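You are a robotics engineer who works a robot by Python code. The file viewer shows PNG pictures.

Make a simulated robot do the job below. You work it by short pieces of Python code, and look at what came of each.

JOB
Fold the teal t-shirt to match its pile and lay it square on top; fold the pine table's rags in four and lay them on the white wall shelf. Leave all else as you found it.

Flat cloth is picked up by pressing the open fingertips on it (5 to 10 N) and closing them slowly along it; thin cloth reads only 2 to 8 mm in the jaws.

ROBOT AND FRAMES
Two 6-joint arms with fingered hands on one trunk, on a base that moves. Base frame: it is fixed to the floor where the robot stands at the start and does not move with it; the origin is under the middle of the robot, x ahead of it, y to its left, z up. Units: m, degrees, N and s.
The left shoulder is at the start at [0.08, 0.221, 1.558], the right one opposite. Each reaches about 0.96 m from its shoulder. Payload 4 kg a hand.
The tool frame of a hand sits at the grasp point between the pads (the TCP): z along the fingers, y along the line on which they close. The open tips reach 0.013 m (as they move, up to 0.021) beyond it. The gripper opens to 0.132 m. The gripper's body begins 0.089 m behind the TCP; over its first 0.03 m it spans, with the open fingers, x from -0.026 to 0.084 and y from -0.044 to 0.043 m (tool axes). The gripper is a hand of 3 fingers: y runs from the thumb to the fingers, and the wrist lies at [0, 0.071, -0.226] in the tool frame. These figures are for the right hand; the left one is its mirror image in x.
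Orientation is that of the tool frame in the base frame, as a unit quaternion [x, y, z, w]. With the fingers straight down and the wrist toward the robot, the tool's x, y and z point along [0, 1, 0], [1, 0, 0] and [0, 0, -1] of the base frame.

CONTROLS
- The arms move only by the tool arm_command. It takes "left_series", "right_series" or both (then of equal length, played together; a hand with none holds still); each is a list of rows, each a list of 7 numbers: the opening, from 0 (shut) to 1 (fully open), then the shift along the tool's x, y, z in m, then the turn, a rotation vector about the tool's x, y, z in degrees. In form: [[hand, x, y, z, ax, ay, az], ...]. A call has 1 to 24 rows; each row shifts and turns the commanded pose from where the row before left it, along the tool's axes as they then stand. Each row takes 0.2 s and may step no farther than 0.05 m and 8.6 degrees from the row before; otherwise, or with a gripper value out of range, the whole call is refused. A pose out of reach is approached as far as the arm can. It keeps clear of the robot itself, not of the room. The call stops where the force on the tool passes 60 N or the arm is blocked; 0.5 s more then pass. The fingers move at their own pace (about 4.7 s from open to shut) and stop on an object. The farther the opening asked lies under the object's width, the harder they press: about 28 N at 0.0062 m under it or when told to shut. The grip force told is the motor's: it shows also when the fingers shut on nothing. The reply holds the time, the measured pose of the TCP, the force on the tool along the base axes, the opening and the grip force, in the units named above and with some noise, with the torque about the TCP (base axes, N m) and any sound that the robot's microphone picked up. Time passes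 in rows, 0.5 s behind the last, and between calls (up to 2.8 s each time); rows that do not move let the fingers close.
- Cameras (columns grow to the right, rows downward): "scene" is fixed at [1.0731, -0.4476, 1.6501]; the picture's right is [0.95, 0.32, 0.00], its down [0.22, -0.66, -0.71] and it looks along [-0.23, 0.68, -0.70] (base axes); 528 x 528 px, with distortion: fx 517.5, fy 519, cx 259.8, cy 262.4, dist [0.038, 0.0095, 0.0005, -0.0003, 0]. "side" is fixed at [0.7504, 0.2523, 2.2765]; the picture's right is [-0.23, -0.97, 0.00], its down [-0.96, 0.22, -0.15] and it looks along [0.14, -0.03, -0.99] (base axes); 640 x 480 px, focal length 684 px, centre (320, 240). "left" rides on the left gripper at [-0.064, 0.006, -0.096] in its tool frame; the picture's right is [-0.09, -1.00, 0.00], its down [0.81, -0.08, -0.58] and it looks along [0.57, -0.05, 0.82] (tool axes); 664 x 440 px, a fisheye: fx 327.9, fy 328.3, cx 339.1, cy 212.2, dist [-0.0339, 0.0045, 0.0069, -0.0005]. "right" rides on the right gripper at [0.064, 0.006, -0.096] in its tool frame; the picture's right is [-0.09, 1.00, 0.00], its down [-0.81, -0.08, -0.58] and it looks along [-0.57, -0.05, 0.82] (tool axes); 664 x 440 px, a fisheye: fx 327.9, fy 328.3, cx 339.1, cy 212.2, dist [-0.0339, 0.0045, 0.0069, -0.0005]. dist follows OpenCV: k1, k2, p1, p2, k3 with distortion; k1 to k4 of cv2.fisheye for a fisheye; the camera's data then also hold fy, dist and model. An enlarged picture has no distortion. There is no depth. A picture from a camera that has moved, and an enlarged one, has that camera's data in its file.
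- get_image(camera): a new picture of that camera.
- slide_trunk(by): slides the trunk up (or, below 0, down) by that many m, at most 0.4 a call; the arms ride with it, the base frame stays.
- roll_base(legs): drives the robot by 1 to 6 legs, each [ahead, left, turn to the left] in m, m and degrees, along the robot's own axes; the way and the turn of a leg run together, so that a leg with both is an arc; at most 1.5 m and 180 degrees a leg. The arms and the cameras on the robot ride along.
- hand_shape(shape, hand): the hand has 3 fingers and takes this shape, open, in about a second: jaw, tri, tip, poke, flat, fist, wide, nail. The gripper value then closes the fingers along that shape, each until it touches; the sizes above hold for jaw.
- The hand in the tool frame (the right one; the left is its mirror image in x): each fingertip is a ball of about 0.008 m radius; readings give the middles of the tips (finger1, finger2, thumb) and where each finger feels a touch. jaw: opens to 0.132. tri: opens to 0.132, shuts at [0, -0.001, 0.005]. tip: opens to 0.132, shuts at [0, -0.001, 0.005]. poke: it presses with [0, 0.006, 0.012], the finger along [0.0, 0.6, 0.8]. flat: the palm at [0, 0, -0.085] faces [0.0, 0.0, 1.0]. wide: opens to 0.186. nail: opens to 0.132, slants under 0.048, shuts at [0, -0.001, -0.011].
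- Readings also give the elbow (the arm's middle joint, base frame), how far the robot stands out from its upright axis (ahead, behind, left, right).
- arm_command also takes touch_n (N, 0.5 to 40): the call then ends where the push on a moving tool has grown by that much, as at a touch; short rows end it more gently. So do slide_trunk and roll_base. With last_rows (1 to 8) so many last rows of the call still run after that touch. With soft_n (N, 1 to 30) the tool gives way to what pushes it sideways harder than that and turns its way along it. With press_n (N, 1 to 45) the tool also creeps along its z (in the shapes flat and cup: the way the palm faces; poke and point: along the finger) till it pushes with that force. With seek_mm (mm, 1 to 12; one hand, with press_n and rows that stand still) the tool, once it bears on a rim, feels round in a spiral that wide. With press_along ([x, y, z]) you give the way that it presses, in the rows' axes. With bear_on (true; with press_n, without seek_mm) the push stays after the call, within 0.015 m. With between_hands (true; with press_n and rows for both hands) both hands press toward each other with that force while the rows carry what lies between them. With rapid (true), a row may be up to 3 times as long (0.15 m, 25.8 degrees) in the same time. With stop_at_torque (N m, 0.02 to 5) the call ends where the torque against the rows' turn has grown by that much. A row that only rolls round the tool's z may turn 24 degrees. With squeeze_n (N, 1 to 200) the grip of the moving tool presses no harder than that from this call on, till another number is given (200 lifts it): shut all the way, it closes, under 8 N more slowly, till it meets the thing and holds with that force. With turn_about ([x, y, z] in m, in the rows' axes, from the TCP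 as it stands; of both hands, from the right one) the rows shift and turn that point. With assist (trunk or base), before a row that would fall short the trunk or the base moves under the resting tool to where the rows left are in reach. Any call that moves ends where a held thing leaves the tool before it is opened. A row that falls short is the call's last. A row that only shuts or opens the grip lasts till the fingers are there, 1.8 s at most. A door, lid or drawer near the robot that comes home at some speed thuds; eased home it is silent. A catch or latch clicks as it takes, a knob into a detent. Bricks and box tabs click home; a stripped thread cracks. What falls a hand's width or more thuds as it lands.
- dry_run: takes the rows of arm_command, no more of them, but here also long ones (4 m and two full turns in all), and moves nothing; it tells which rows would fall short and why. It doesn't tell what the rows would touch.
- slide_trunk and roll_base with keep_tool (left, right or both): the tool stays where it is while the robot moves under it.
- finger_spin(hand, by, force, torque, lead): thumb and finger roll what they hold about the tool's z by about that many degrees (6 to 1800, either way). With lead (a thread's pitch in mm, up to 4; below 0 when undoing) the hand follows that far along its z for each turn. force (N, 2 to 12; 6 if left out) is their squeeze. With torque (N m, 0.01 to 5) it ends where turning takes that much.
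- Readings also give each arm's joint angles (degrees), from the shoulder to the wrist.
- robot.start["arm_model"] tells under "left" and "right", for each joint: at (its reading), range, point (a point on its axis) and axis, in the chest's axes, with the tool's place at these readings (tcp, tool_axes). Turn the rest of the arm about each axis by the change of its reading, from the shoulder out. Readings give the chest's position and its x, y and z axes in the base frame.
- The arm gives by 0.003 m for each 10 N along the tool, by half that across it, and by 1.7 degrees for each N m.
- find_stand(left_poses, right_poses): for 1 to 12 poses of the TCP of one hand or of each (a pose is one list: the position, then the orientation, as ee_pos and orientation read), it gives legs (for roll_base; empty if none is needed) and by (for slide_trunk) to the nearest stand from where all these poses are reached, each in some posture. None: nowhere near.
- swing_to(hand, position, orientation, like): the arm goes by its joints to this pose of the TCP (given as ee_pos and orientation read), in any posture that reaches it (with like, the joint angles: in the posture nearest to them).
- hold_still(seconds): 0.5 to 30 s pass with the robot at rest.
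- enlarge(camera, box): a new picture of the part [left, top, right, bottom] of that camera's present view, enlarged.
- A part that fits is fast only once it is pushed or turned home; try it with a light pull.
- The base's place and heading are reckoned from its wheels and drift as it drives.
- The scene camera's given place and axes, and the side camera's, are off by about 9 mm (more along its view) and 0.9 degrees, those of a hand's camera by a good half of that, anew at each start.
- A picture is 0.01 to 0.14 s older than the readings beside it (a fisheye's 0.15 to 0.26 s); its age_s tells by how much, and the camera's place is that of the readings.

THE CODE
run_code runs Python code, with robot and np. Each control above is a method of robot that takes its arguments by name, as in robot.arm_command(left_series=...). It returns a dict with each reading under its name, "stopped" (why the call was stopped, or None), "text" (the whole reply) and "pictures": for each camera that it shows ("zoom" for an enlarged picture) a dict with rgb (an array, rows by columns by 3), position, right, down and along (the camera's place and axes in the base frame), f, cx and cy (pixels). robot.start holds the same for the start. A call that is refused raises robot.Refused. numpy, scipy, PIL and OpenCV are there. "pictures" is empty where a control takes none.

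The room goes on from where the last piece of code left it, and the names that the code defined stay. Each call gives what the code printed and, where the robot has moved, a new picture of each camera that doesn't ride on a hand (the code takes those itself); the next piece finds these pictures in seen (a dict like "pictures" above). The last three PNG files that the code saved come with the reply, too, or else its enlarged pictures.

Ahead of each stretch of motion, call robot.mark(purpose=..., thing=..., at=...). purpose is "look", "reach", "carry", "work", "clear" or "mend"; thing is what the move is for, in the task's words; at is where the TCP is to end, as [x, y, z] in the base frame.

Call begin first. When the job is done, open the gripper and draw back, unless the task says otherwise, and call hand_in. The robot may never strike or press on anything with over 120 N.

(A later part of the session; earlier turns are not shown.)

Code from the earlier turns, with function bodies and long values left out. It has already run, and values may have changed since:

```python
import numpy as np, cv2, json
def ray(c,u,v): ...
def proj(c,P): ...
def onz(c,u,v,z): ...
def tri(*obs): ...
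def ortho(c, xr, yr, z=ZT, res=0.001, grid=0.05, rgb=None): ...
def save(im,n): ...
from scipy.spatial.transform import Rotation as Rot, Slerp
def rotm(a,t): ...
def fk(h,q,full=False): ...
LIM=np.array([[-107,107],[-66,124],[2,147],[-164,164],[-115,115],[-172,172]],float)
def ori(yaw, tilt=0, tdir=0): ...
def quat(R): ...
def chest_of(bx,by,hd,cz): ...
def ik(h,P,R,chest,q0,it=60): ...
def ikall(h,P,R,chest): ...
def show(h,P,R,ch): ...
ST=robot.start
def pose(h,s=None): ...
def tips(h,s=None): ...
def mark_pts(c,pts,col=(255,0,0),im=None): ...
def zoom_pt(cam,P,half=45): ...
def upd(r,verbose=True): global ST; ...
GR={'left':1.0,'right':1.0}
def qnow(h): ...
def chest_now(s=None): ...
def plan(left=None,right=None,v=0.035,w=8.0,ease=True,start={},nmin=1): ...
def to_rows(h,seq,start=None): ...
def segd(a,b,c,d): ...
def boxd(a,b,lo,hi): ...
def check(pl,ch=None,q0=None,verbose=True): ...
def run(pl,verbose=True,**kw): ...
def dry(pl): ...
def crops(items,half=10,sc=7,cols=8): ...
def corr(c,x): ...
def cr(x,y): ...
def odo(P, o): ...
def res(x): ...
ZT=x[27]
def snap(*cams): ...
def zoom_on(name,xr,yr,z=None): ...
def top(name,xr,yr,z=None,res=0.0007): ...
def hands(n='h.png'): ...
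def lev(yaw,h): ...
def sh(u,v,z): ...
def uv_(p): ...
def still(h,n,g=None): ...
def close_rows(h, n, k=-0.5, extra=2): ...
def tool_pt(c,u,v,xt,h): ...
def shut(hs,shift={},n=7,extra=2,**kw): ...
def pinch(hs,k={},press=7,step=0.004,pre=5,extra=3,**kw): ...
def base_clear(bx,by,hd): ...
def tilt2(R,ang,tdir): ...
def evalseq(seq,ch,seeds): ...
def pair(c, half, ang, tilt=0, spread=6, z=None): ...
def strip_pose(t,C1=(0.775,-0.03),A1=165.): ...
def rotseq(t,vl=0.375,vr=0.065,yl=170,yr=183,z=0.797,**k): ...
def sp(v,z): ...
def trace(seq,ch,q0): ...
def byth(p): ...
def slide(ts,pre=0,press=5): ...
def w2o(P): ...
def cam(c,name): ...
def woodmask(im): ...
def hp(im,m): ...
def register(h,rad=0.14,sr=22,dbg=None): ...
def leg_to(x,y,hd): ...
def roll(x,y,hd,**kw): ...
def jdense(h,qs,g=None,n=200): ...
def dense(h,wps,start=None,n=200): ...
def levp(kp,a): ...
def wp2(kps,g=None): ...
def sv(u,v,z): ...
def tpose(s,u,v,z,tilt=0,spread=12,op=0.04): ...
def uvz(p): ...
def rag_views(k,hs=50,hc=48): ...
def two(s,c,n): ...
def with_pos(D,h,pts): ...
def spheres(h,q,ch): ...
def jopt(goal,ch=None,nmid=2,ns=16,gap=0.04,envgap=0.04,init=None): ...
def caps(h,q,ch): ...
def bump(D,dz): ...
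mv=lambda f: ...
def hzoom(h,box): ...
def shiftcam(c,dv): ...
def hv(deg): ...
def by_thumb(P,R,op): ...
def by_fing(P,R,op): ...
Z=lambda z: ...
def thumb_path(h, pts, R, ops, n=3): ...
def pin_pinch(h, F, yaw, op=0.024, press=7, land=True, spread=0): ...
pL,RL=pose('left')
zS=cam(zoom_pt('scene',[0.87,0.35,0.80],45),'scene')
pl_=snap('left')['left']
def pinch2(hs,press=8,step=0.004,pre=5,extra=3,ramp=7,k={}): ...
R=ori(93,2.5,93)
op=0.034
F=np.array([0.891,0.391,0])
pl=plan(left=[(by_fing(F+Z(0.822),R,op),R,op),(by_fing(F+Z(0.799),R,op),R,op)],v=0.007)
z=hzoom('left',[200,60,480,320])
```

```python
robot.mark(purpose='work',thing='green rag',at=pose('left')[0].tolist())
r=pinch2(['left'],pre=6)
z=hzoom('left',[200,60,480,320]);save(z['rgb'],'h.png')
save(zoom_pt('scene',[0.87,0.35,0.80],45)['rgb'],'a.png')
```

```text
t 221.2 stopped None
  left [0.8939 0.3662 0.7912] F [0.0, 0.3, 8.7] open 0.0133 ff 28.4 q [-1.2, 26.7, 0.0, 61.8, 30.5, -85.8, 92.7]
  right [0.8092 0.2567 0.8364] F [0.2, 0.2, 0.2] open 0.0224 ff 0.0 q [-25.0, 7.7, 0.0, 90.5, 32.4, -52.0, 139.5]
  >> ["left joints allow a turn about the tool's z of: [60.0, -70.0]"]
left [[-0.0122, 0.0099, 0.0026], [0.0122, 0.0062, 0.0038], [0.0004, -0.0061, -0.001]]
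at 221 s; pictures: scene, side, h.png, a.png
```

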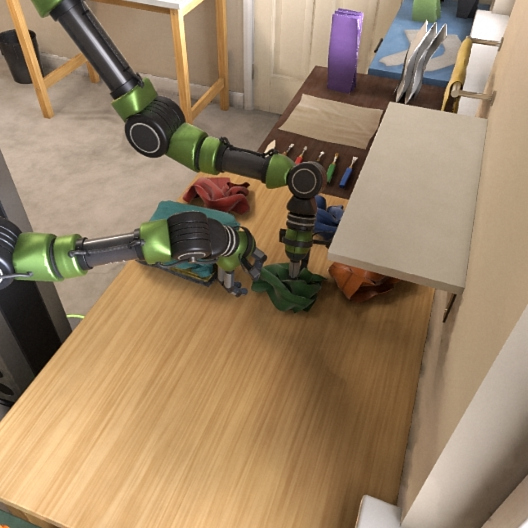

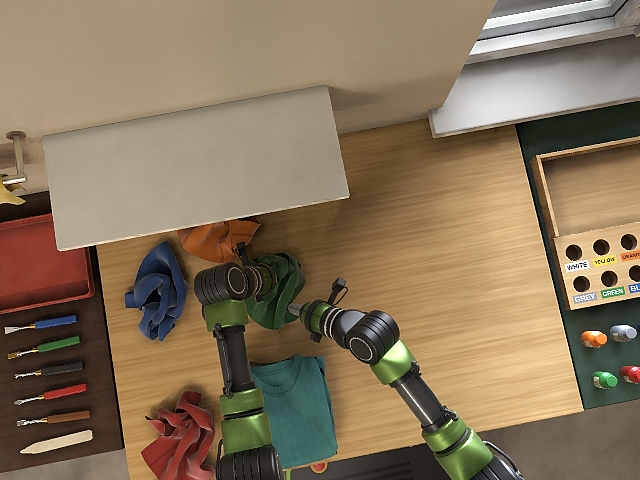

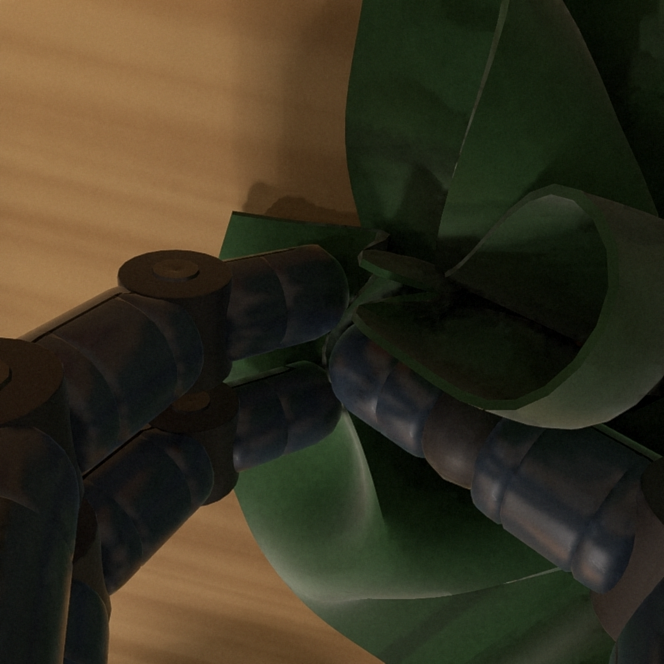

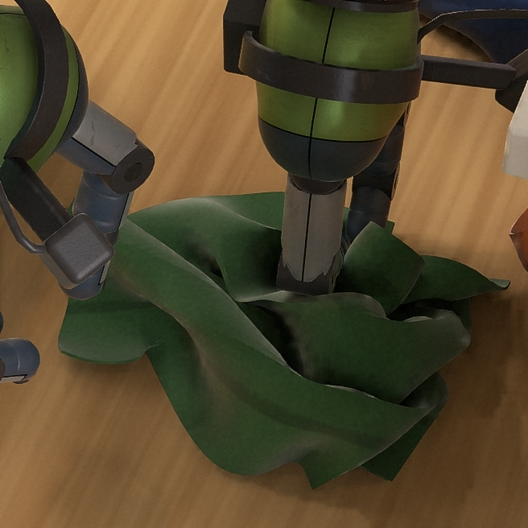

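```python
def aim(zh,zp,roll=0):
    # tool z points to heading zh, pitched zp (negative: down); roll 0: tool y level and to the right of z; 180: to the left
    z=np.array([np.cos(np.radians(zp))*np.cos(np.radians(zh)),np.cos(np.radians(zp))*np.sin(np.radians(zh)),np.sin(np.radians(zp))]);y=hv(zh-90)
    return rotm(z,np.radians(roll))@np.stack([np.cross(y,z),y,z],1)
ch=chest_now();print(ch[0]);chU=(ch[0]+Z(0.17),ch[1])
for R in [ori(70,30,0),ori(90,30,0),ori(45,45,0),ori(20,55,0)]: show('left',[0.78,0.13,1.19],R,chU)
for zh in (20,40,60):
    for zp in (-25,0):
        show('right',[0.63,0.0,0.97],aim(zh,zp),chU);show('right',[0.74,0.09,0.95],aim(zh,zp),chU)
```

```text
[0.2669 0.1913 1.3918]
left [0.78 0.13 1.19] [[-32, 13, 117, 24, -98, 102], [-32, 13, 117, -156, 98, -78]]
left [0.78 0.13 1.19] [[-33, 9, 120, 19, -84, 118], [-33, 9, 120, -161, 84, -62]]
left [0.78 0.13 1.19] [[-36, 10, 119, 14, -101, 77]]
left [0.78 0.13 1.19] [[-41, 9, 119, -1, -106, 55]]
right [0.63 0.   0.97] [[41, -29, 99, 67, -97, -7]]
right [0.74 0.09 0.95] [[4, -18, 89, 78, -63, 4]]
right [0.63 0.   0.97] [[49, -22, 76, 79, -105, -37], [49, -22, 76, -101, 105, 143]]
right [0.74 0.09 0.95] [[6, -12, 64, 105, -71, -40], [6, -12, 64, -75, 71, 140]]
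right [0.63 0.   0.97] [[41, -19, 93, 60, -115, -12], [41, -19, 93, -120, 115, 168]]
right [0.74 0.09 0.95] [[13, -9, 81, 70, -90, -2]]
right [0.63 0.   0.97] []
right [0.74 0.09 0.95] [[16, -1, 54, 86, -95, -37], [16, -1, 54, -94, 95, 143]]
right [0.63 0.   0.97] []
right [0.74 0.09 0.95] [[14, 3, 69, 62, -108, -11], [14, 3, 69, -118, 108, 169]]
right [0.63 0.   0.97] []
right [0.74 0.09 0.95] [[18, 16, 30, 70, -110, -47], [18, 16, 30, -110, 110, 133]]
at 221 s; pictures: none, as the robot has not moved
```

```python
pl=plan(left=[([0.875,0.34,0.86],ori(92,5,0)),([0.84,0.26,0.95],ori(88,18,0)),([0.80,0.14,1.025],ori(80,30,0))],
        right=[([0.79,0.19,0.86],ori(250,22,45),0.045),([0.74,0.07,0.86],ori(272,40,32),0.045),([0.69,-0.05,0.85],aim(22,-32),0.045)],v=0.03,w=7.5)
ok,q=check(pl)
if ok:
    robot.mark(purpose='carry',thing='green rag',at=[0.80,0.14,1.195])
    r=run(pl)
    if not r['stopped']: r=upd(robot.slide_trunk(by=0.17))
    p=hands();zS=cam(zoom_pt('scene',[0.8,0.14,1.02],125),'scene');save(zS['rgb'],'a.png')
```

```text
rows 14 bad [] 0 margin {'left': (21, 4, 3), 'right': (12, 4, 13)} dq {'left': 7, 'right': 12} arms (np.float64(0.04), 'palm', 'fing', 0) env (np.float64(0.03), 'R', 'fing', 'pile', 0) qend {'left': [-30, 13, 117, 24, -92, 108], 'right': [38, -19, 106, 65, -103, 13]}
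t 225.1 stopped None
  left [0.8007 0.1399 1.0207] F [0.2, 2.1, -1.0] open 0.0103 ff 27.8 q [-29.5, 12.9, 0.0, 116.9, 24.3, -92.1, 108.4]
  right [ 0.6904 -0.05    0.8501] F [1.4, 1.8, -1.6] open 0.0445 ff 0.1 q [38.7, -19.8, 0.0, 106.8, 64.6, -102.6, 12.6]
  >> ["left joints allow a turn about the tool's z of: [30.0, -60.0]", "right joints allow a turn about the tool's z of: [50.0, -70.0]"]
t 227.8 stopped None
  left [0.8004 0.1404 1.1896] F [0.7, 1.0, -0.9] open 0.0103 ff 27.8 q [-29.5, 12.7, 0.0, 116.9, 24.3, -92.0, 108.3]
  right [ 0.6907 -0.0497  1.0186] F [1.1, 1.5, -1.7] open 0.0445 ff 0.2 q [38.6, -19.7, 0.0, 106.5, 64.6, -102.5, 12.4]
at 229 s; pictures: scene, side, h.png, a.png
```

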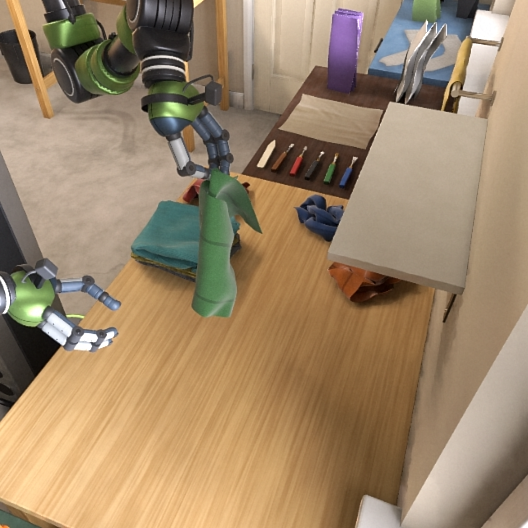

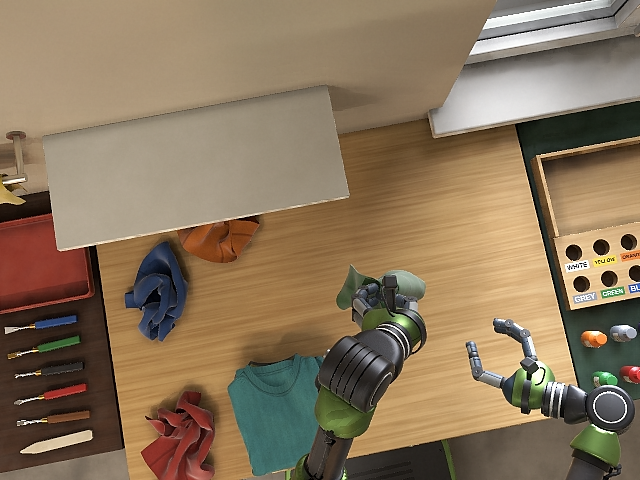

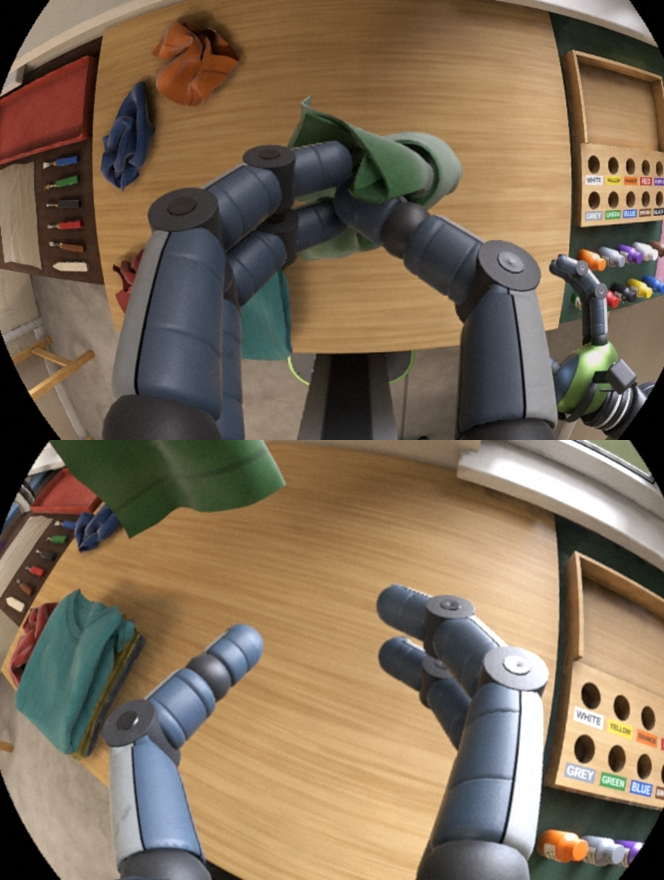

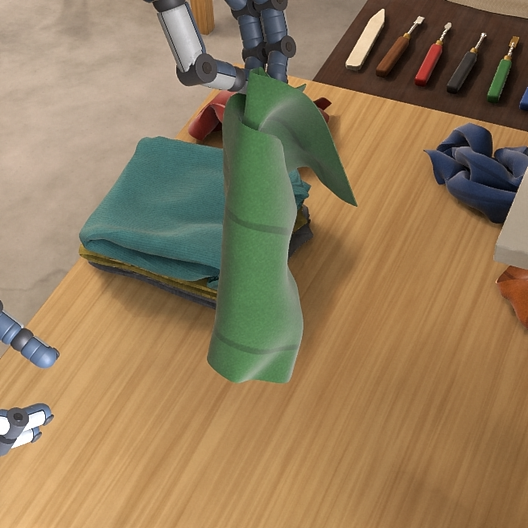

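```python
import time
s=snap('side','scene');two(s['side'],s['scene'],'a.png');p=hands('b.png')
```

```text
at 229 s; pictures: a.png, b.png
```

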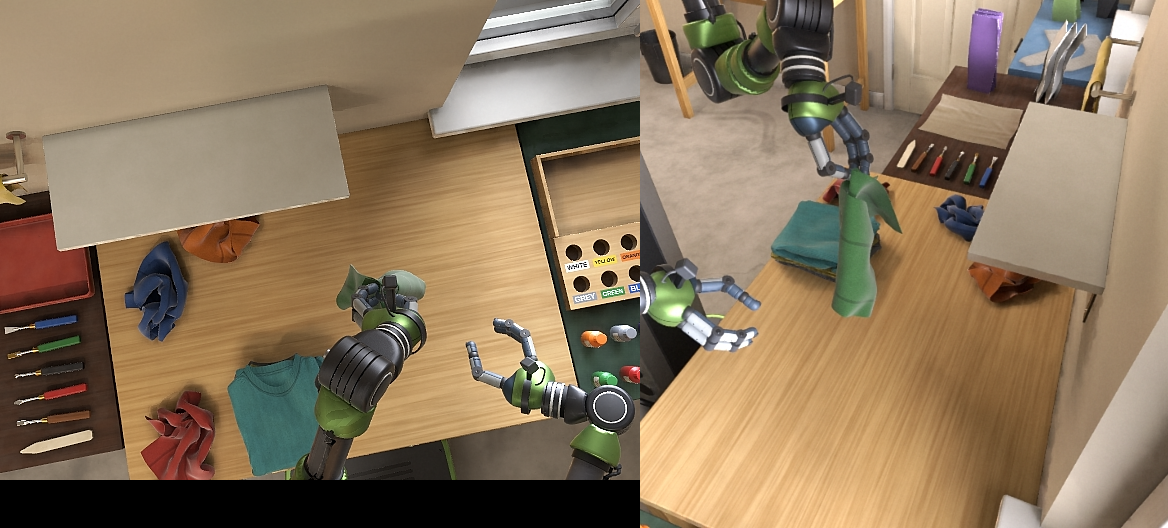

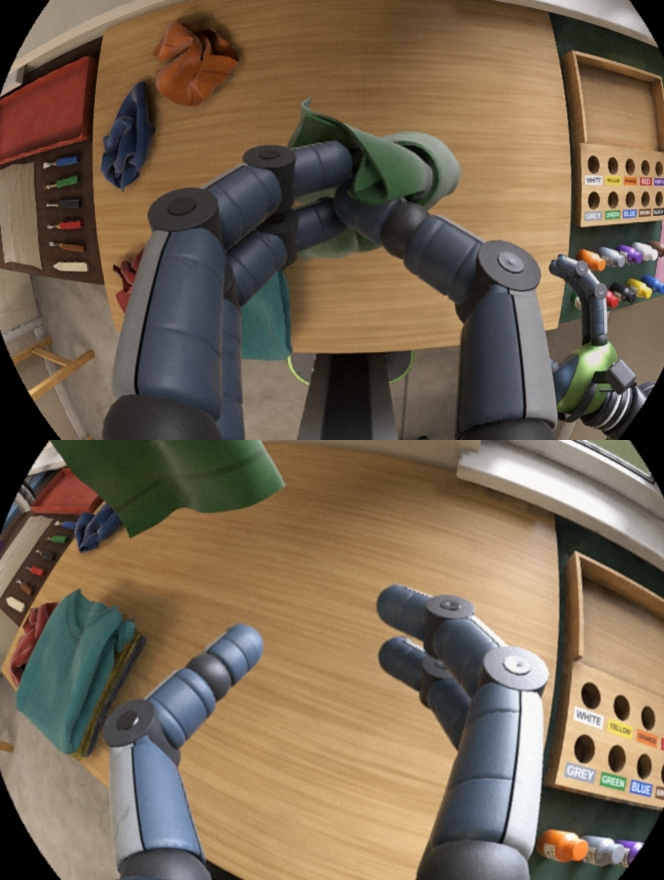

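```python
zS=cam(robot.enlarge(camera='scene',box=[140,160,310,330])['pictures']['zoom'],'scene')
zD=cam(robot.enlarge(camera='side',box=[320,240,440,360])['pictures']['zoom'],'side')
zL=hzoom('left',[270,80,480,290]);zR=hzoom('right',[40,0,320,200])
print([z['rgb'].shape for z in (zS,zD,zL,zR)])
save(zS['rgb'],'a.png');save(np.hstack([zD['rgb'],zL['rgb']]) if zD['rgb'].shape[0]==zL['rgb'].shape[0] else zL['rgb'],'b.png');save(zR['rgb'],'c.png')
```

```text
[(528, 528, 3), (480, 640, 3), (664, 664, 3), (664, 664, 3)]
at 229 s; pictures: a.png, b.png, c.png
```

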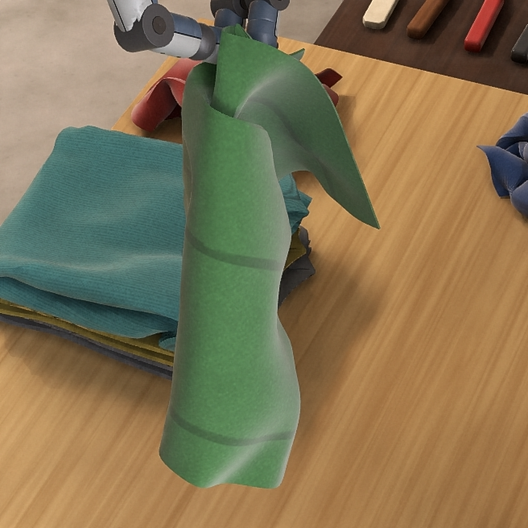

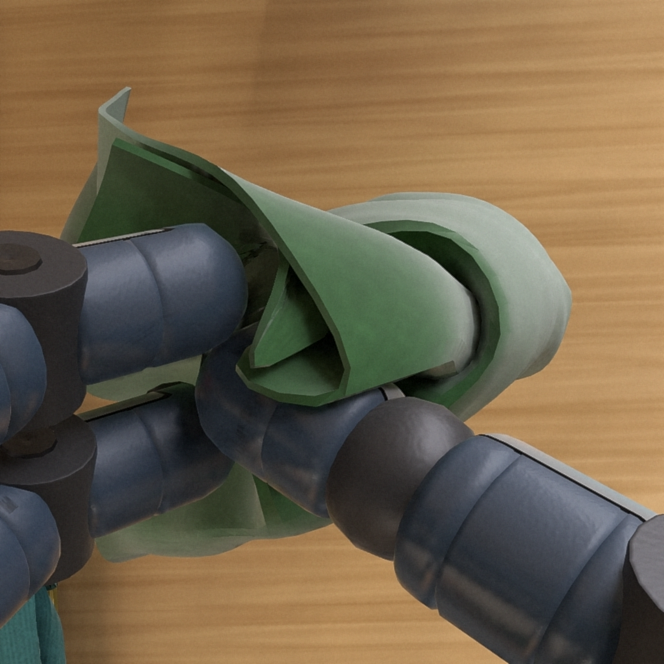

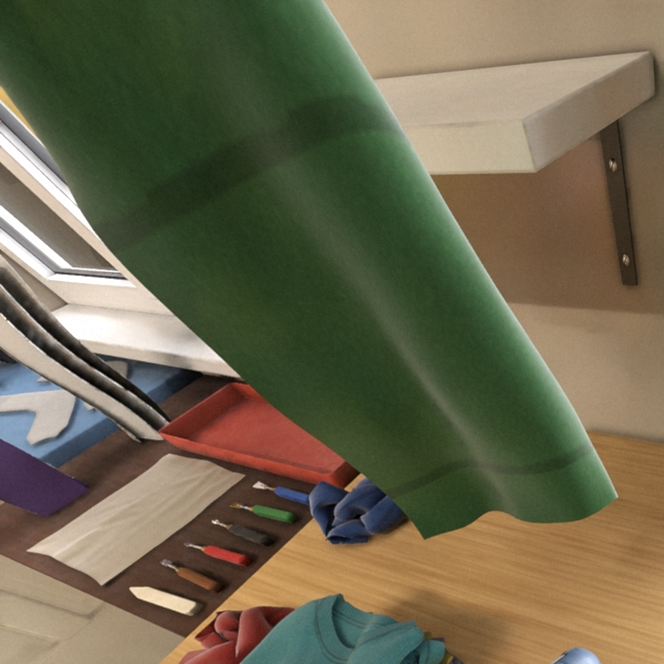

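```python
print(tri((zS,379,228),(zL,128,88)))
print(tri((zS,303,49),(zL,115,140)))
print('bottom',tri((zS,280,488),(zR,618,497)),tri((zS,160,455),(zR,425,539)),tri((zS,203,487),(zR,425,539)))
save(zD['rgb'],'a.png')
print(tips('left'))
```

```text
(array([0.8714, 0.1638, 1.0737]), [0.0006, 0.0006])
(array([0.834 , 0.1528, 1.1904]), [0.0005, 0.0005])
bottom (array([0.8502, 0.0564, 0.9554]), [0.0076, 0.0076]) (array([0.7551, 0.0963, 0.9697]), [0.0378, 0.0378]) (array([0.7708, 0.1094, 0.9495]), [0.0496, 0.0496])
[[0.8123 0.146  1.1945]
 [0.7931 0.1484 1.1817]
 [0.7987 0.136  1.1914]]
at 229 s; pictures: a.png
```

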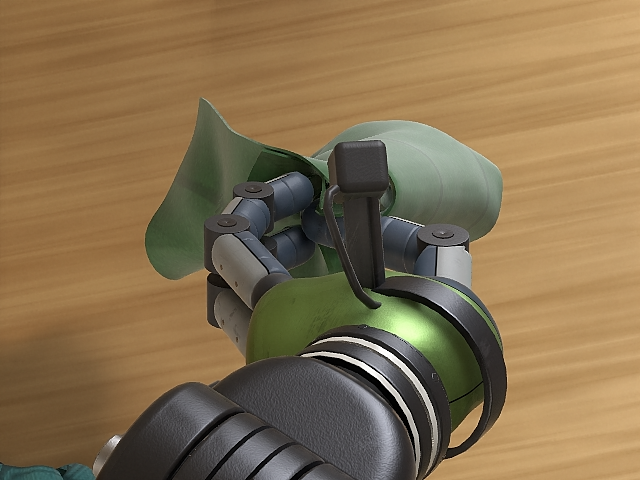

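```python
def curve3(c1,pts1,c2,pts2,n=200):
    # for each point of pts1, the best match on the polyline pts2
    pts2=np.array(pts2,float);k=np.r_[0,np.cumsum(np.linalg.norm(np.diff(pts2,axis=0),axis=1))];s=np.linspace(0,k[-1],n)
    Q=np.stack([np.interp(s,k,pts2[:,0]),np.interp(s,k,pts2[:,1])],1);out=[]
    for u,v in pts1:
        rs=[tri((c1,u,v),(c2,a,b)) for a,b in Q];e=np.array([r[1][0] for r in rs]);i=e.argmin();out.append(rs[i][0]);print((u,v),Q[i].round(),rs[i][0],e[i])
    return np.array(out)
print(tri((zS,379,228),(zL,128,88),(zD,201,98)))
e2=curve3(zS,[(360,214),(330,190),(305,168),(285,175)],zD,[(201,98),(197,125),(187,155),(170,190),(152,222),(146,245),(152,267),(172,280),(205,266)])
e1=curve3(zS,[(368,195),(355,160),(340,118),(320,80),(295,57)],zD,[(201,98),(215,112),(230,130),(262,143),(295,152),(320,162)])
```

```text
(array([0.871 , 0.1642, 1.0732]), [0.0008, 0.0007, 0.0007])
(360, 214) [197. 124.] [0.8593 0.169  1.0761] 0.0
(330, 190) [173. 185.] [0.836  0.1852 1.0733] 0.0
(305, 168) [147. 239.] [0.8152 0.2011 1.0707] 0.0001
(285, 175) [153. 268.] [0.8029 0.201  1.0621] 0.0001
(368, 195) [207. 104.] [0.8653 0.1642 1.0955] 0.0
(355, 160) [216. 113.] [0.8583 0.163  1.1188] 0.0
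(340, 118) [226. 125.] [0.8503 0.1621 1.1451] 0.0
(320, 80) [247. 137.] [0.8417 0.1569 1.1708] 0.0001
(295, 57) [282. 148.] [0.8328 0.1461 1.1901] 0.0
at 229 s; pictures: none, as the robot has not moved
```

```python
print(LIM)
print(robot.start['arm_model']['right'])
ch=chest_now();pL,RL=pose('left')
Rz=lambda a:rotm([0,0,1],np.radians(a))
for th in (-40,-60,-80,-100):
    for tl in (0,20,40):
        print(th,tl,end=' ');show('left',[0.76,0.15,1.17],tilt2(Rz(th)@RL,tl,-20),ch)
for zh in (50,70,90,110):
    for zp in (0,20):
        for ro in (0,180):
            print(zh,zp,ro,end=' ');show('right',[0.78,0.10,1.07],aim(zh,zp,ro),ch)
```

```text
[[-107.  107.]
 [ -66.  124.]
 [   2.  147.]
 [-164.  164.]
 [-115.  115.]
 [-172.  172.]]
{'at': [-0.51, 24.81, 0.0, 49.78, 0.35, -114.46, 0.53], 'range': [[-107.0, 107.0], [-66.0, 124.0], [0.0, 0.0], [2.0, 147.0], [-164.0, 164.0], [-115.0, 115.0], [-172.0, 172.0]], 'point': [[0.0749, -0.2207, 0.104], [0.0752, -0.2207, 0.0004], [0.1227, -0.2203, -0.1016], [0.268, -0.219, -0.3235], [0.3636, -0.2182, -0.3889], [0.588, -0.2162, -0.45], [0.5433, -0.2162, -0.5038]], 'axis': [[0.0031, -0.0001, -1.0], [0.0088, -1.0, 0.0001], [0.0, 0.0, 0.0], [0.0088, -1.0, 0.0001], [0.9648, 0.0085, -0.2628], [0.0072, -1.0, -0.0058], [-0.6387, -0.0002, -0.7695]], 'slides': [False, False, False, False, False, False, False], 'tcp': [0.5185, -0.2163, -0.676], 'tool_axes': [[-0.0001, 1.0, -0.0001], [1.0, 0.0001, 0.0054], [0.0054, -0.0001, -1.0]]}
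-40 0 left [0.76 0.15 1.17] [[-20, 12, 114, 48, -113, 75], [-20, 12, 114, -132, 113, -105]]
-40 20 left [0.76 0.15 1.17] [[-20, 0, 122, 44, -96, 57], [-20, 0, 122, -136, 96, -123]]
-40 40 left [0.76 0.15 1.17] [[-21, -11, 123, 45, -74, 36], [-21, -11, 123, -135, 74, -144]]
-60 0 left [0.76 0.15 1.17] []
-60 20 left [0.76 0.15 1.17] [[-18, 6, 117, 46, -112, 42], [-18, 6, 118, -134, 112, -138]]
-60 40 left [0.76 0.15 1.17] [[-17, -5, 122, 43, -93, 23], [-17, -5, 122, -137, 93, -157]]
-80 0 left [0.76 0.15 1.17] []
-80 20 left [0.76 0.15 1.17] []
-80 40 left [0.76 0.15 1.17] [[-17, 1, 120, 36, -108, 10], [-17, 1, 120, -144, 108, -170]]
-100 0 left [0.76 0.15 1.17] []
-100 20 left [0.76 0.15 1.17] []
-100 40 left [0.76 0.15 1.17] []
50 0 0 right [0.78 0.1  1.07] [[14, -1, 77, 87, -104, -14], [14, -1, 77, -93, 104, 166]]
50 0 180 right [0.78 0.1  1.07] [[-1, -18, 94, -33, 17, -58], [-1, -18, 94, 147, -17, 122]]
50 20 0 right [0.78 0.1  1.07] [[12, 7, 53, 97, -109, -40], [12, 7, 53, -83, 109, 140]]
50 20 180 right [0.78 0.1  1.07] [[-3, -11, 73, -7, 43, -70]]
70 0 0 right [0.78 0.1  1.07] []
70 0 180 right [0.78 0.1  1.07] [[11, -9, 86, 105, -43, 160], [11, -9, 86, -75, 43, -20]]
70 20 0 right [0.78 0.1  1.07] []
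70 20 180 right [0.78 0.1  1.07] [[8, -3, 65, -44, 56, -37], [8, -3, 65, 136, -56, 143]]
90 0 0 right [0.78 0.1  1.07] []
90 0 180 right [0.78 0.1  1.07] [[14, 3, 73, 97, -65, 165], [14, 3, 73, -84, 65, -15]]
90 20 0 right [0.78 0.1  1.07] []
90 20 180 right [0.78 0.1  1.07] [[12, 10, 50, 119, -74, 155], [12, 10, 50, -61, 74, -25]]
110 0 0 right [0.78 0.1  1.07] []
110 0 180 right [0.78 0.1  1.07] [[13, 18, 53, 92, -84, 161], [13, 18, 53, -88, 84, -19]]
110 20 0 right [0.78 0.1  1.07] []
110 20 180 right [0.78 0.1  1.07] []
at 229 s; pictures: none, as the robot has not moved
```

```python
pLn=np.array([0.70,0.18,1.16]);RLn=tilt2(Rz(-72)@RL,32,-25)
Dp=pLn+Rz(-72)@np.array([0.071,0.024,-0.116]);RRn=aim(55,-5,0);pRn=Dp-0.06*RRn[:,2]+Z(0.0)
print(Dp,pRn)
pl=plan(left=[(pLn,RLn,0)],right=[(pRn,RRn,0.05)],v=0.03,w=6.5);check(pl)
```

```text
[0.7448 0.1199 1.044 ] [0.7105 0.0709 1.0492]
rows 14 bad [('right', 12, np.float64(0.003)), ('right', 13, np.float64(0.005))] 2 margin {'left': (4, 4, 13), 'right': (0, 4, 11)} dq {'left': 8, 'right': 2} arms (np.float64(0.111), 'fing', 'fing', 13) env (np.float64(0.206), 'L', 'fing', 'shelf', 0) qend {'left': [-13, -7, 127, 44, -111, 19], 'right': [22, -6, 83, 79, -115, -14]}
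at 229 s; pictures: none, as the robot has not moved
```

```python
for pLn in (np.array([0.70,0.15,1.07]),np.array([0.74,0.15,1.07]),np.array([0.66,0.13,1.07])):
  for th,tl,zh in((-72,25,55),(-80,28,55)):
    RLn=tilt2(Rz(th)@RL,tl,-25)
    Dp=pLn+Rz(th)@np.array([0.071,0.024,-0.116]);RRn=aim(zh,-3,0);pRn=Dp-0.06*RRn[:,2]+Z(0.0)
    print(pLn,th,Dp,pRn)
    pl=plan(left=[(pLn,RLn,0)],right=[(pRn,RRn,0.05)],v=0.03,w=6.5);check(pl)
```

```text
[0.7  0.15 1.07] -72 [0.7448 0.0899 0.954 ] [0.7104 0.0408 0.9571]
rows 14 bad [] 0 margin {'left': (12, 4, 12), 'right': (0, 4, 12)} dq {'left': 8, 'right': 6} arms (np.float64(0.113), 'fing', 'fing', 13) env (np.float64(0.123), 'R', 'wrist', 'table', 13) qend {'left': [-19, -6, 113, 41, -103, 19], 'right': [27, 5, 51, 68, -115, -38]}
[0.7  0.15 1.07] -80 [0.736  0.0842 0.954 ] [0.7016 0.0352 0.9571]
rows 15 bad [('right', 12, np.float64(0.005)), ('right', 13, np.float64(0.007)), ('right', 14, np.float64(0.008))] 3 margin {'left': (9, 4, 14), 'right': (0, 4, 11)} dq {'left': 8, 'right': 5} arms (np.float64(0.121), 'fing', 'fing', 14) env (np.float64(0.123), 'R', 'wrist', 'table', 14) qend {'left': [-19, -5, 112, 38, -106, 10], 'right': [29, 4, 52, 67, -115, -38]}
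[0.74 0.15 1.07] -72 [0.7848 0.0899 0.954 ] [0.7504 0.0408 0.9571]
rows 14 bad [] 0 margin {'left': (11, 4, 12), 'right': (3, 4, 11)} dq {'left': 8, 'right': 8} arms (np.float64(0.113), 'fing', 'fing', 13) env (np.float64(0.123), 'R', 'wrist', 'table', 13) qend {'left': [-17, -1, 107, 41, -104, 17], 'right': [24, 13, 40, 69, -112, -40]}
[0.74 0.15 1.07] -80 [0.776  0.0842 0.954 ] [0.7416 0.0352 0.9571]
rows 15 bad [] 0 margin {'left': (8, 4, 14), 'right': (2, 4, 12)} dq {'left': 8, 'right': 7} arms (np.float64(0.117), 'fing', 'fing', 14) env (np.float64(0.123), 'R', 'wrist', 'table', 14) qend {'left': [-17, 0, 106, 38, -107, 9], 'right': [26, 12, 42, 69, -113, -39]}
[0.66 0.13 1.07] -72 [0.7048 0.0699 0.954 ] [0.6704 0.0208 0.9571]
rows 14 bad [('right', 8, np.float64(0.01)), ('right', 9, np.float64(0.019)), ('right', 10, np.float64(0.026)), ('right', 11, np.float64(0.032))] 6 margin {'left': (16, 4, 12), 'right': (0, 4, 7)} dq {'left': 7, 'right': 5} arms (np.float64(0.131), 'fing', 'fing', 13) env (np.float64(0.123), 'R', 'wrist', 'table', 13) qend {'left': [-25, -11, 117, 40, -99, 23], 'right': [34, 1, 56, 64, -115, -39]}
[0.66 0.13 1.07] -80 [0.696  0.0642 0.954 ] [0.6616 0.0152 0.9571]
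rows 15 bad [('right', 8, np.float64(0.011)), ('right', 9, np.float64(0.02)), ('right', 10, np.float64(0.029)), ('right', 11, np.float64(0.036))] 7 margin {'left': (13, 4, 13), 'right': (0, 4, 7)} dq {'left': 7, 'right': 5} arms (np.float64(0.139), 'fing', 'fing', 13) env (np.float64(0.124), 'R', 'wrist', 'table', 14) qend {'left': [-25, -10, 117, 37, -102, 15], 'right': [36, 0, 57, 62, -115, -40]}
at 229 s; pictures: none, as the robot has not moved
```

```python
print(aim(55,0,15)[:,1],aim(55,0,-15)[:,1])
pLn=np.array([0.74,0.16,1.08]);th=-80;RLn=tilt2(Rz(th)@RL,28,-25)
Dp=pLn+Rz(th)@np.array([0.071,0.024,-0.116]);RRn=aim(54,-3,-15);pRn=Dp-0.075*RRn[:,2]+Z(0.015)
pl=plan(left=[(pLn,RLn,0)],right=[(pRn,RRn,0.05)],v=0.03,w=6.5);ok,_=check(pl)
if ok:
    robot.mark(purpose='reach',thing='corner of the green rag',at=pRn.tolist())
    r=run(pl);p=hands('b.png')
    zS=cam(zoom_pt('scene',Dp+Z(0.02),85),'scene');zD=cam(zoom_pt('side',Dp,60),'side');two(zD,zS,'a.png')
```

```text
[ 0.7912 -0.554  -0.2588] [ 0.7912 -0.554   0.2588]
rows 15 bad [] 0 margin {'left': (6, 4, 14), 'right': (4, 4, 11)} dq {'left': 8, 'right': 4} arms (np.float64(0.12), 'fing', 'fing', 14) env (np.float64(0.165), 'R', 'wrist', 'table', 14) qend {'left': [-15, 0, 108, 38, -109, 8], 'right': [27, 3, 63, 65, -111, -42]}
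t 232.6 stopped None
  left [0.7408 0.1601 1.0806] F [0.5, 1.9, -0.5] open 0.0084 ff 28.0 q [-15.6, -0.4, 0.0, 109.2, 38.2, -108.8, 8.7]
  right [0.7315 0.0335 0.9842] F [0.9, 4.0, -3.0] open 0.0502 ff 0.1 q [26.8, 1.7, 0.0, 64.7, 65.1, -111.7, -41.4]
  >> ["left joints allow a turn about the tool's z of: [170.0, -160.0]", "right joints allow a turn about the tool's z of: [10.0, -130.0]"]
at 233 s; pictures: scene, side, b.png, a.png
```

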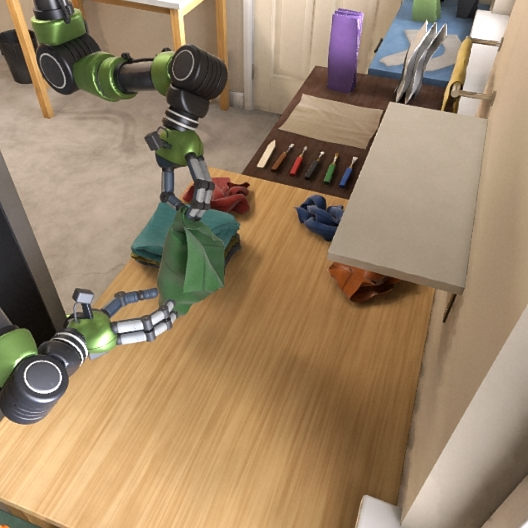

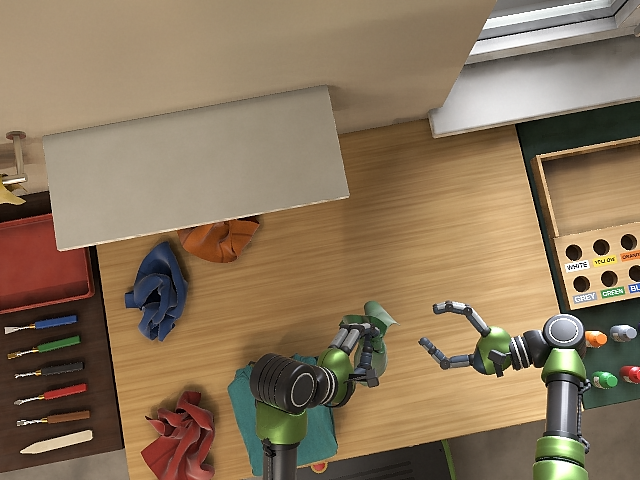

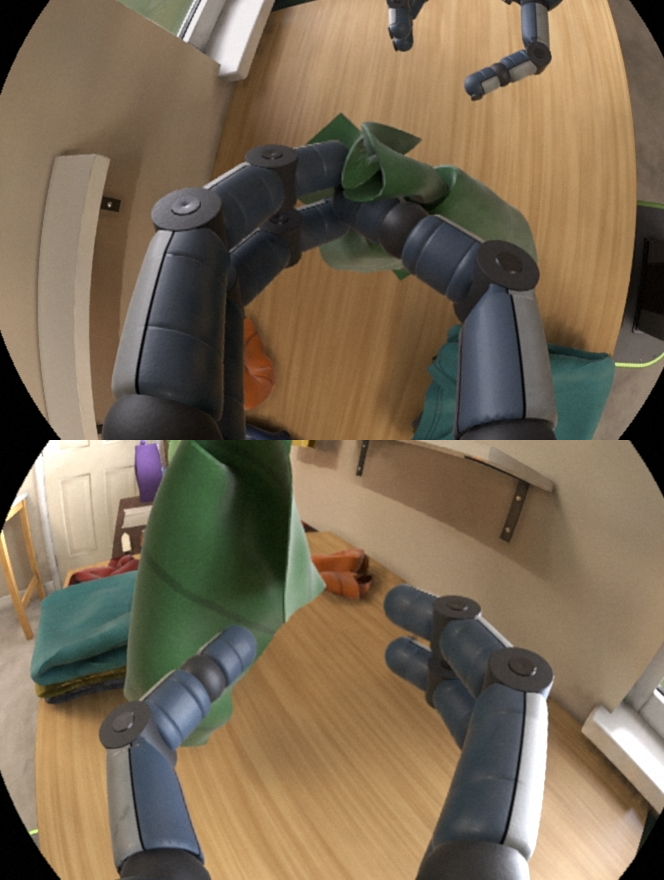

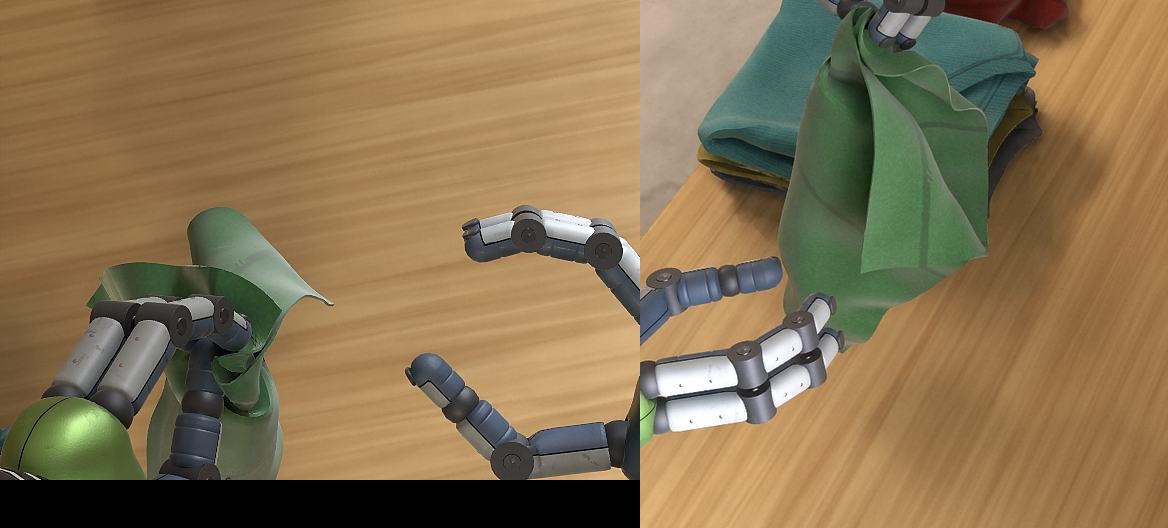

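```python
D,e=tri((zS,222,272),(zD,333,305),(p['right'],286,181),(p['left'],420,140));print(D,e)
e2=curve3(zS,[(250,270),(283,268),(310,271),(345,255)],zD,[(333,305),(315,288),(295,268),(270,243),(245,220),(228,209),(210,208),(192,218)])
e1=curve3(zS,[(227,235),(232,195),(235,150),(230,100)],zD,[(333,305),(322,299),(303,299),(288,310),(277,330),(265,350)])
print(pose('right')[1].T@(D-pose('right')[0]))
```

```text
[0.7499 0.0892 0.955 ] [0.0018, 0.0025, 0.0028, 0.002]
(250, 270) [305. 278.] [0.7629 0.0991 0.9537] 0.0
(283, 268) [276. 249.] [0.7793 0.1091 0.951 ] 0.0001
(310, 271) [252. 226.] [0.7925 0.1172 0.9446] 0.0001
(345, 255) [192. 218.] [0.8034 0.1439 0.9347] 0.0003
(227, 235) [320. 299.] [0.7516 0.0977 0.9813] 0.0
(232, 195) [306. 299.] [0.753  0.1067 1.006 ] 0.0
(235, 150) [288. 310.] [0.7508 0.1188 1.0296] 0.0007
(230, 100) [293. 306.] [0.7515 0.1201 1.0666] 0.0001
[-0.0206 -0.024   0.0574]
at 233 s; pictures: none, as the robot has not moved
```

```python
for uv in [(283,450),(275,400),(265,360),(240,480)]: print(uv,onz(zD,*uv,0.97))
un=lambda v:np.array(v,float)/np.linalg.norm(v)
E1=un(e1[1]-D);E2=un(e2[1]-D);G=D+0.020*E1+0.020*E2;RRg=aim(47,8,-15);pg=G-0.004*RRg[:,2];print(G,E1,E2)
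pl=plan(right=[(pg-0.04*RRg[:,2],RRg,0.038),(pg,RRg,0.034)],v=0.02,w=5);ok,_=check(pl)
```

```text
(283, 450) [0.6871 0.1297 0.97  ]
(275, 400) [0.7104 0.128  0.97  ]
(265, 360) [0.7295 0.1283 0.97  ]
(240, 480) [0.6781 0.1525 0.97  ]
[0.7675 0.1068 0.9716] [0.058  0.3226 0.9448] [ 0.8229  0.5573 -0.1109]
rows 6 bad [] 0 margin {'right': (6, 4, 0)} dq {'right': 5} arms (np.float64(0.092), 'fing', 'fing', 5) env (np.float64(0.106), 'R', 'wrist', 'table', 3) qend {'right': [14, 6, 47, 82, -95, -54]}
at 233 s; pictures: none, as the robot has not moved
```

```python
robot.mark(purpose='reach',thing='corner of the green rag',at=pg.tolist())
r=run(pl);z=hzoom('right',[210,90,450,300]);save(z['rgb'],'b.png')
zS=cam(zoom_pt('scene',G,55),'scene');zD=cam(zoom_pt('side',G,40),'side');two(zD,zS,'a.png')
```

```text
t 235.1 stopped None
  left [0.7407 0.1604 1.0809] F [0.3, 1.9, -0.9] open 0.0084 ff 28.6 q [-15.6, -0.4, 0.0, 109.3, 38.2, -108.9, 8.9]
  right [0.7647 0.1045 0.9715] F [0.6, 3.0, -4.0] open 0.0334 ff 0.0 q [13.6, 5.0, 0.0, 49.0, 81.9, -95.5, -53.4]
  >> ["right joints allow a turn about the tool's z of: [30.0, -110.0]"]
at 235 s; pictures: scene, side, b.png, a.png
```

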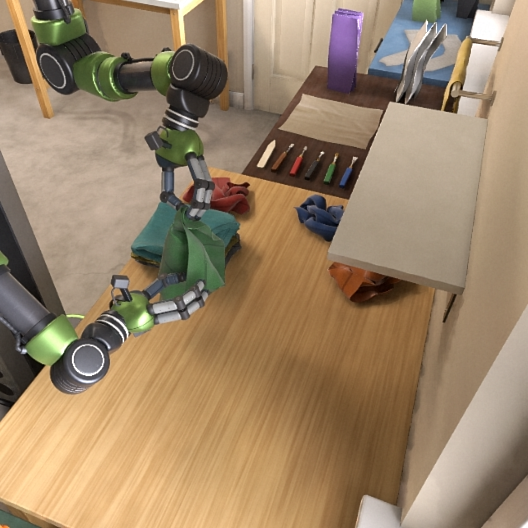

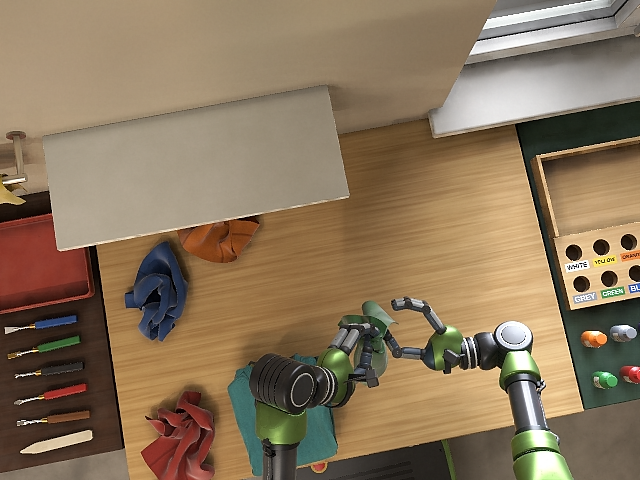

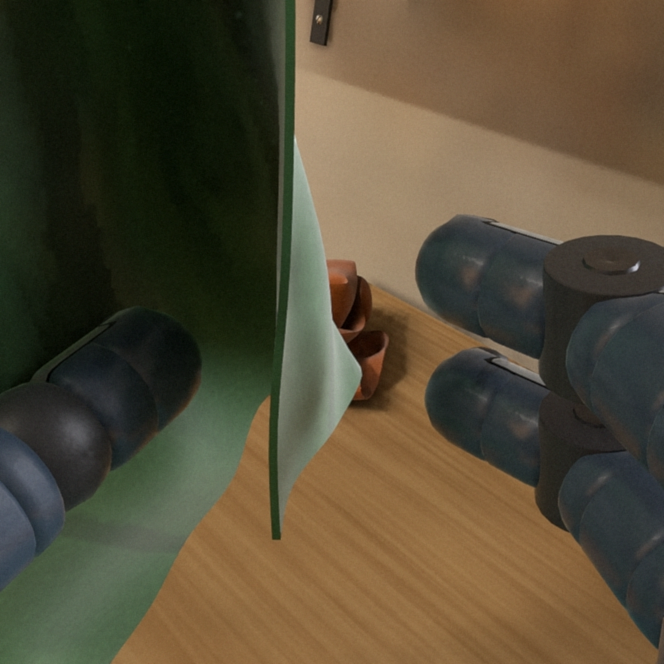

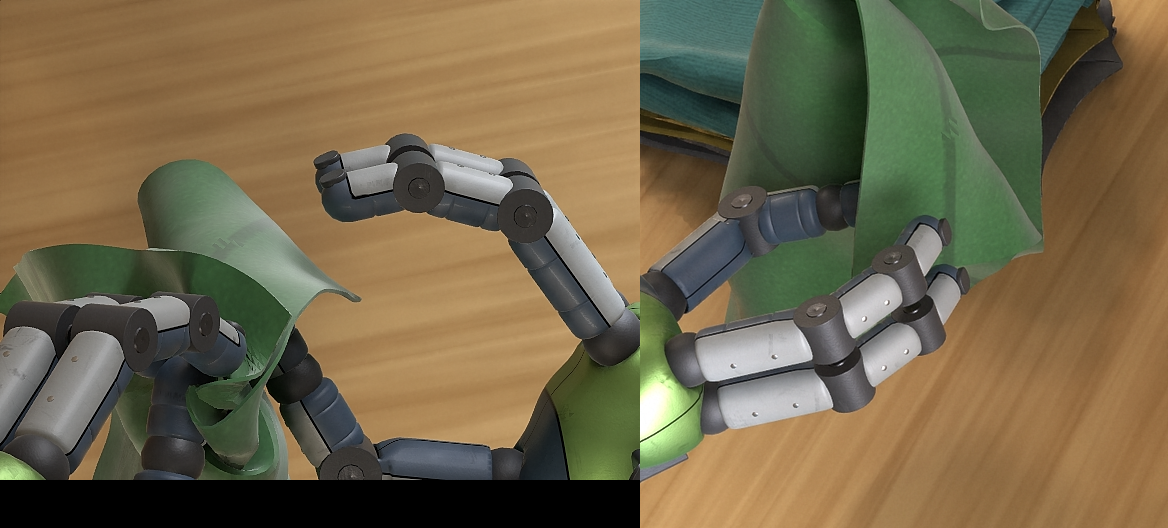

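```python
robot.mark(purpose='reach',thing='corner of the green rag',at=pg.tolist())
r=shut(['right'],shift={'right':0.002*RRg[:,2]},n=5,extra=2);z=hzoom('right',[210,90,450,300]);save(z['rgb'],'b.png')
zS=cam(zoom_pt('scene',G,55),'scene');zD=cam(zoom_pt('side',G,40),'side');two(zD,zS,'a.png')
```

```text
t 237.9 stopped None
  left [0.7407 0.1603 1.0809] F [0.4, 1.6, -0.7] open 0.0084 ff 27.9 q [-15.6, -0.4, 0.0, 109.2, 38.2, -108.9, 8.9]
  right [0.7662 0.1055 0.9719] F [0.9, 3.8, -3.8] open 0.0068 ff 27.7 q [13.4, 5.1, 0.0, 48.9, 82.0, -95.3, -53.2]
right [[0.0115, 0.0042, 0.0019], [-0.0122, 0.006, 0.0022], [0.0001, -0.0024, 0.0002]]
at 239 s; pictures: scene, side, b.png, a.png
```

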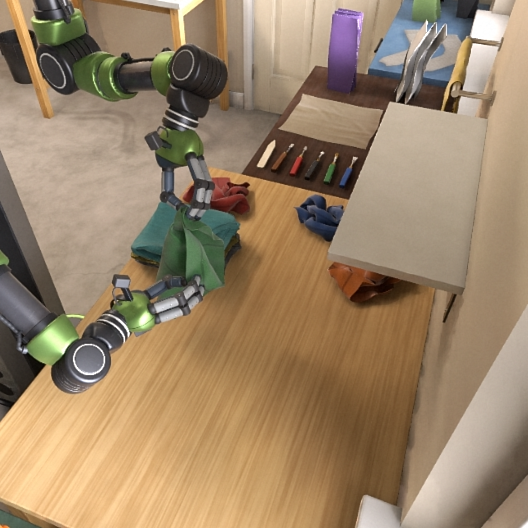

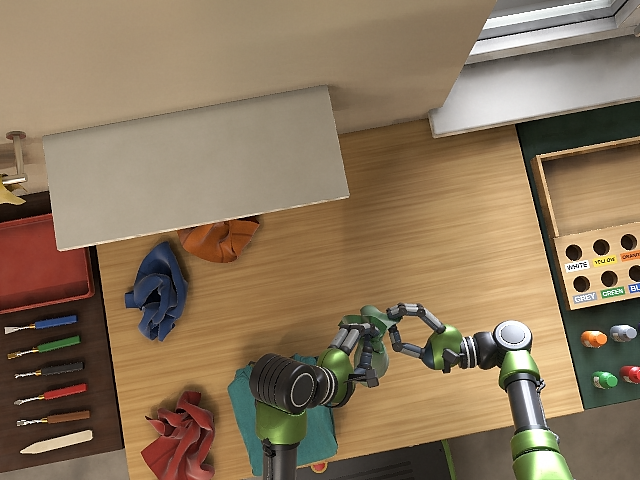

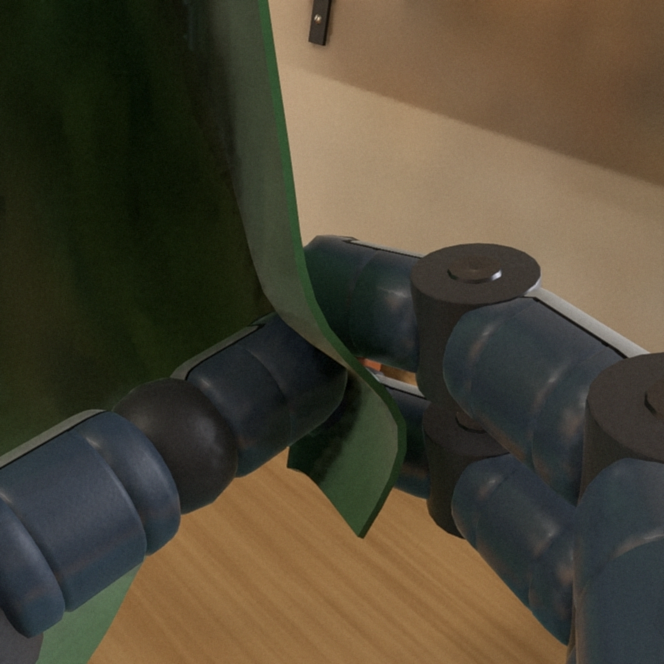

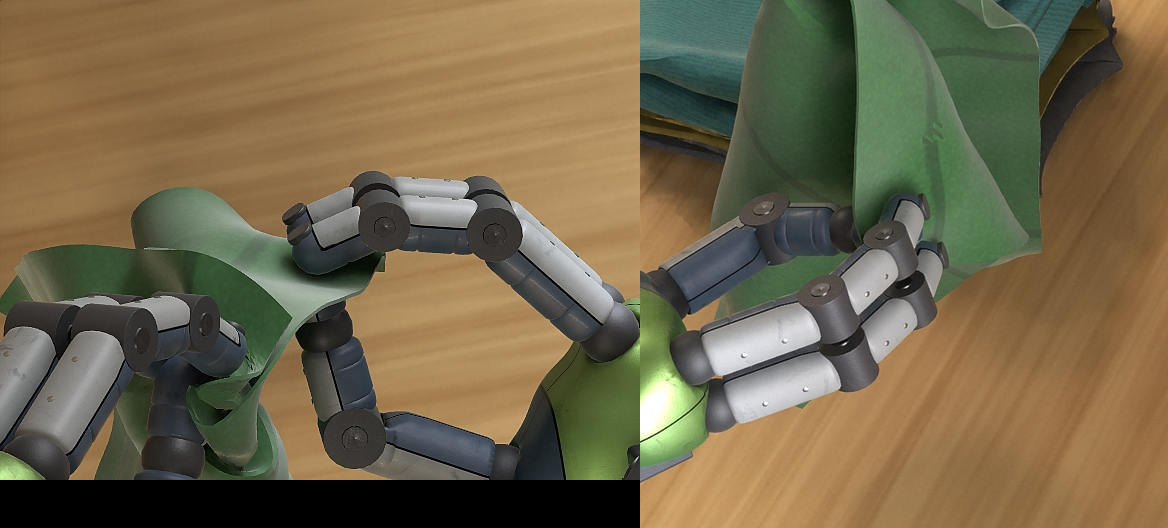

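```python
pL,RL=pose('left');pR,RR=pose('right')
def slerp(Ra,Rb,f): return (Rot.from_rotvec(f*Rot.from_matrix(Rb@Ra.T).as_rotvec())).as_matrix()@Ra
RRf=ori(12,55,25);RLf=aim(-45,-25,180)
print(np.degrees(Rot.from_matrix(RRf@RR.T).magnitude()),np.degrees(Rot.from_matrix(RLf@RL.T).magnitude()))
L=[(pL+Z(0.025),RL,0.0),(pL+[0,-0.005,0.06],RL,0.0)]
R=[([0.772,0.075,1.05],slerp(RR,RRf,0.35),0),([0.775,0.05,1.14],slerp(RR,RRf,0.7),0)]
pl=plan(left=L,right=R,v=0.03,w=7);ok,q=check(pl)
print([round(float(np.linalg.norm(a[0]-b[0])),3) for a,b in zip(pl['left'],pl['right'])])
show('right',[0.77,0.02,1.19],RRf,chest_now());show('left',[0.70,0.18,1.05],RLf,chest_now())
```

```text
72.58346270397081 49.0527794365229
rows 9 bad [('left', 7, np.float64(0.005)), ('left', 8, np.float64(0.008))] 2 margin {'left': (0, 4, 6), 'right': (8, 4, 8)} dq {'left': 1, 'right': 12} arms (np.float64(0.074), 'fing', 'fing', 3) env (np.float64(0.129), 'R', 'wrist', 'table', 0) qend {'left': [-16, 3, 115, 41, -115, 16], 'right': [11, -7, 121, 39, -107, -12]}
[0.122, 0.116, 0.111, 0.108, 0.106, 0.106, 0.107, 0.11, 0.111]
right [0.77 0.02 1.19] []
left [0.7  0.18 1.05] [[-8, -17, 106, 71, -80, 19], [-8, -17, 106, -109, 80, -161]]
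at 239 s; pictures: none, as the robot has not moved
```

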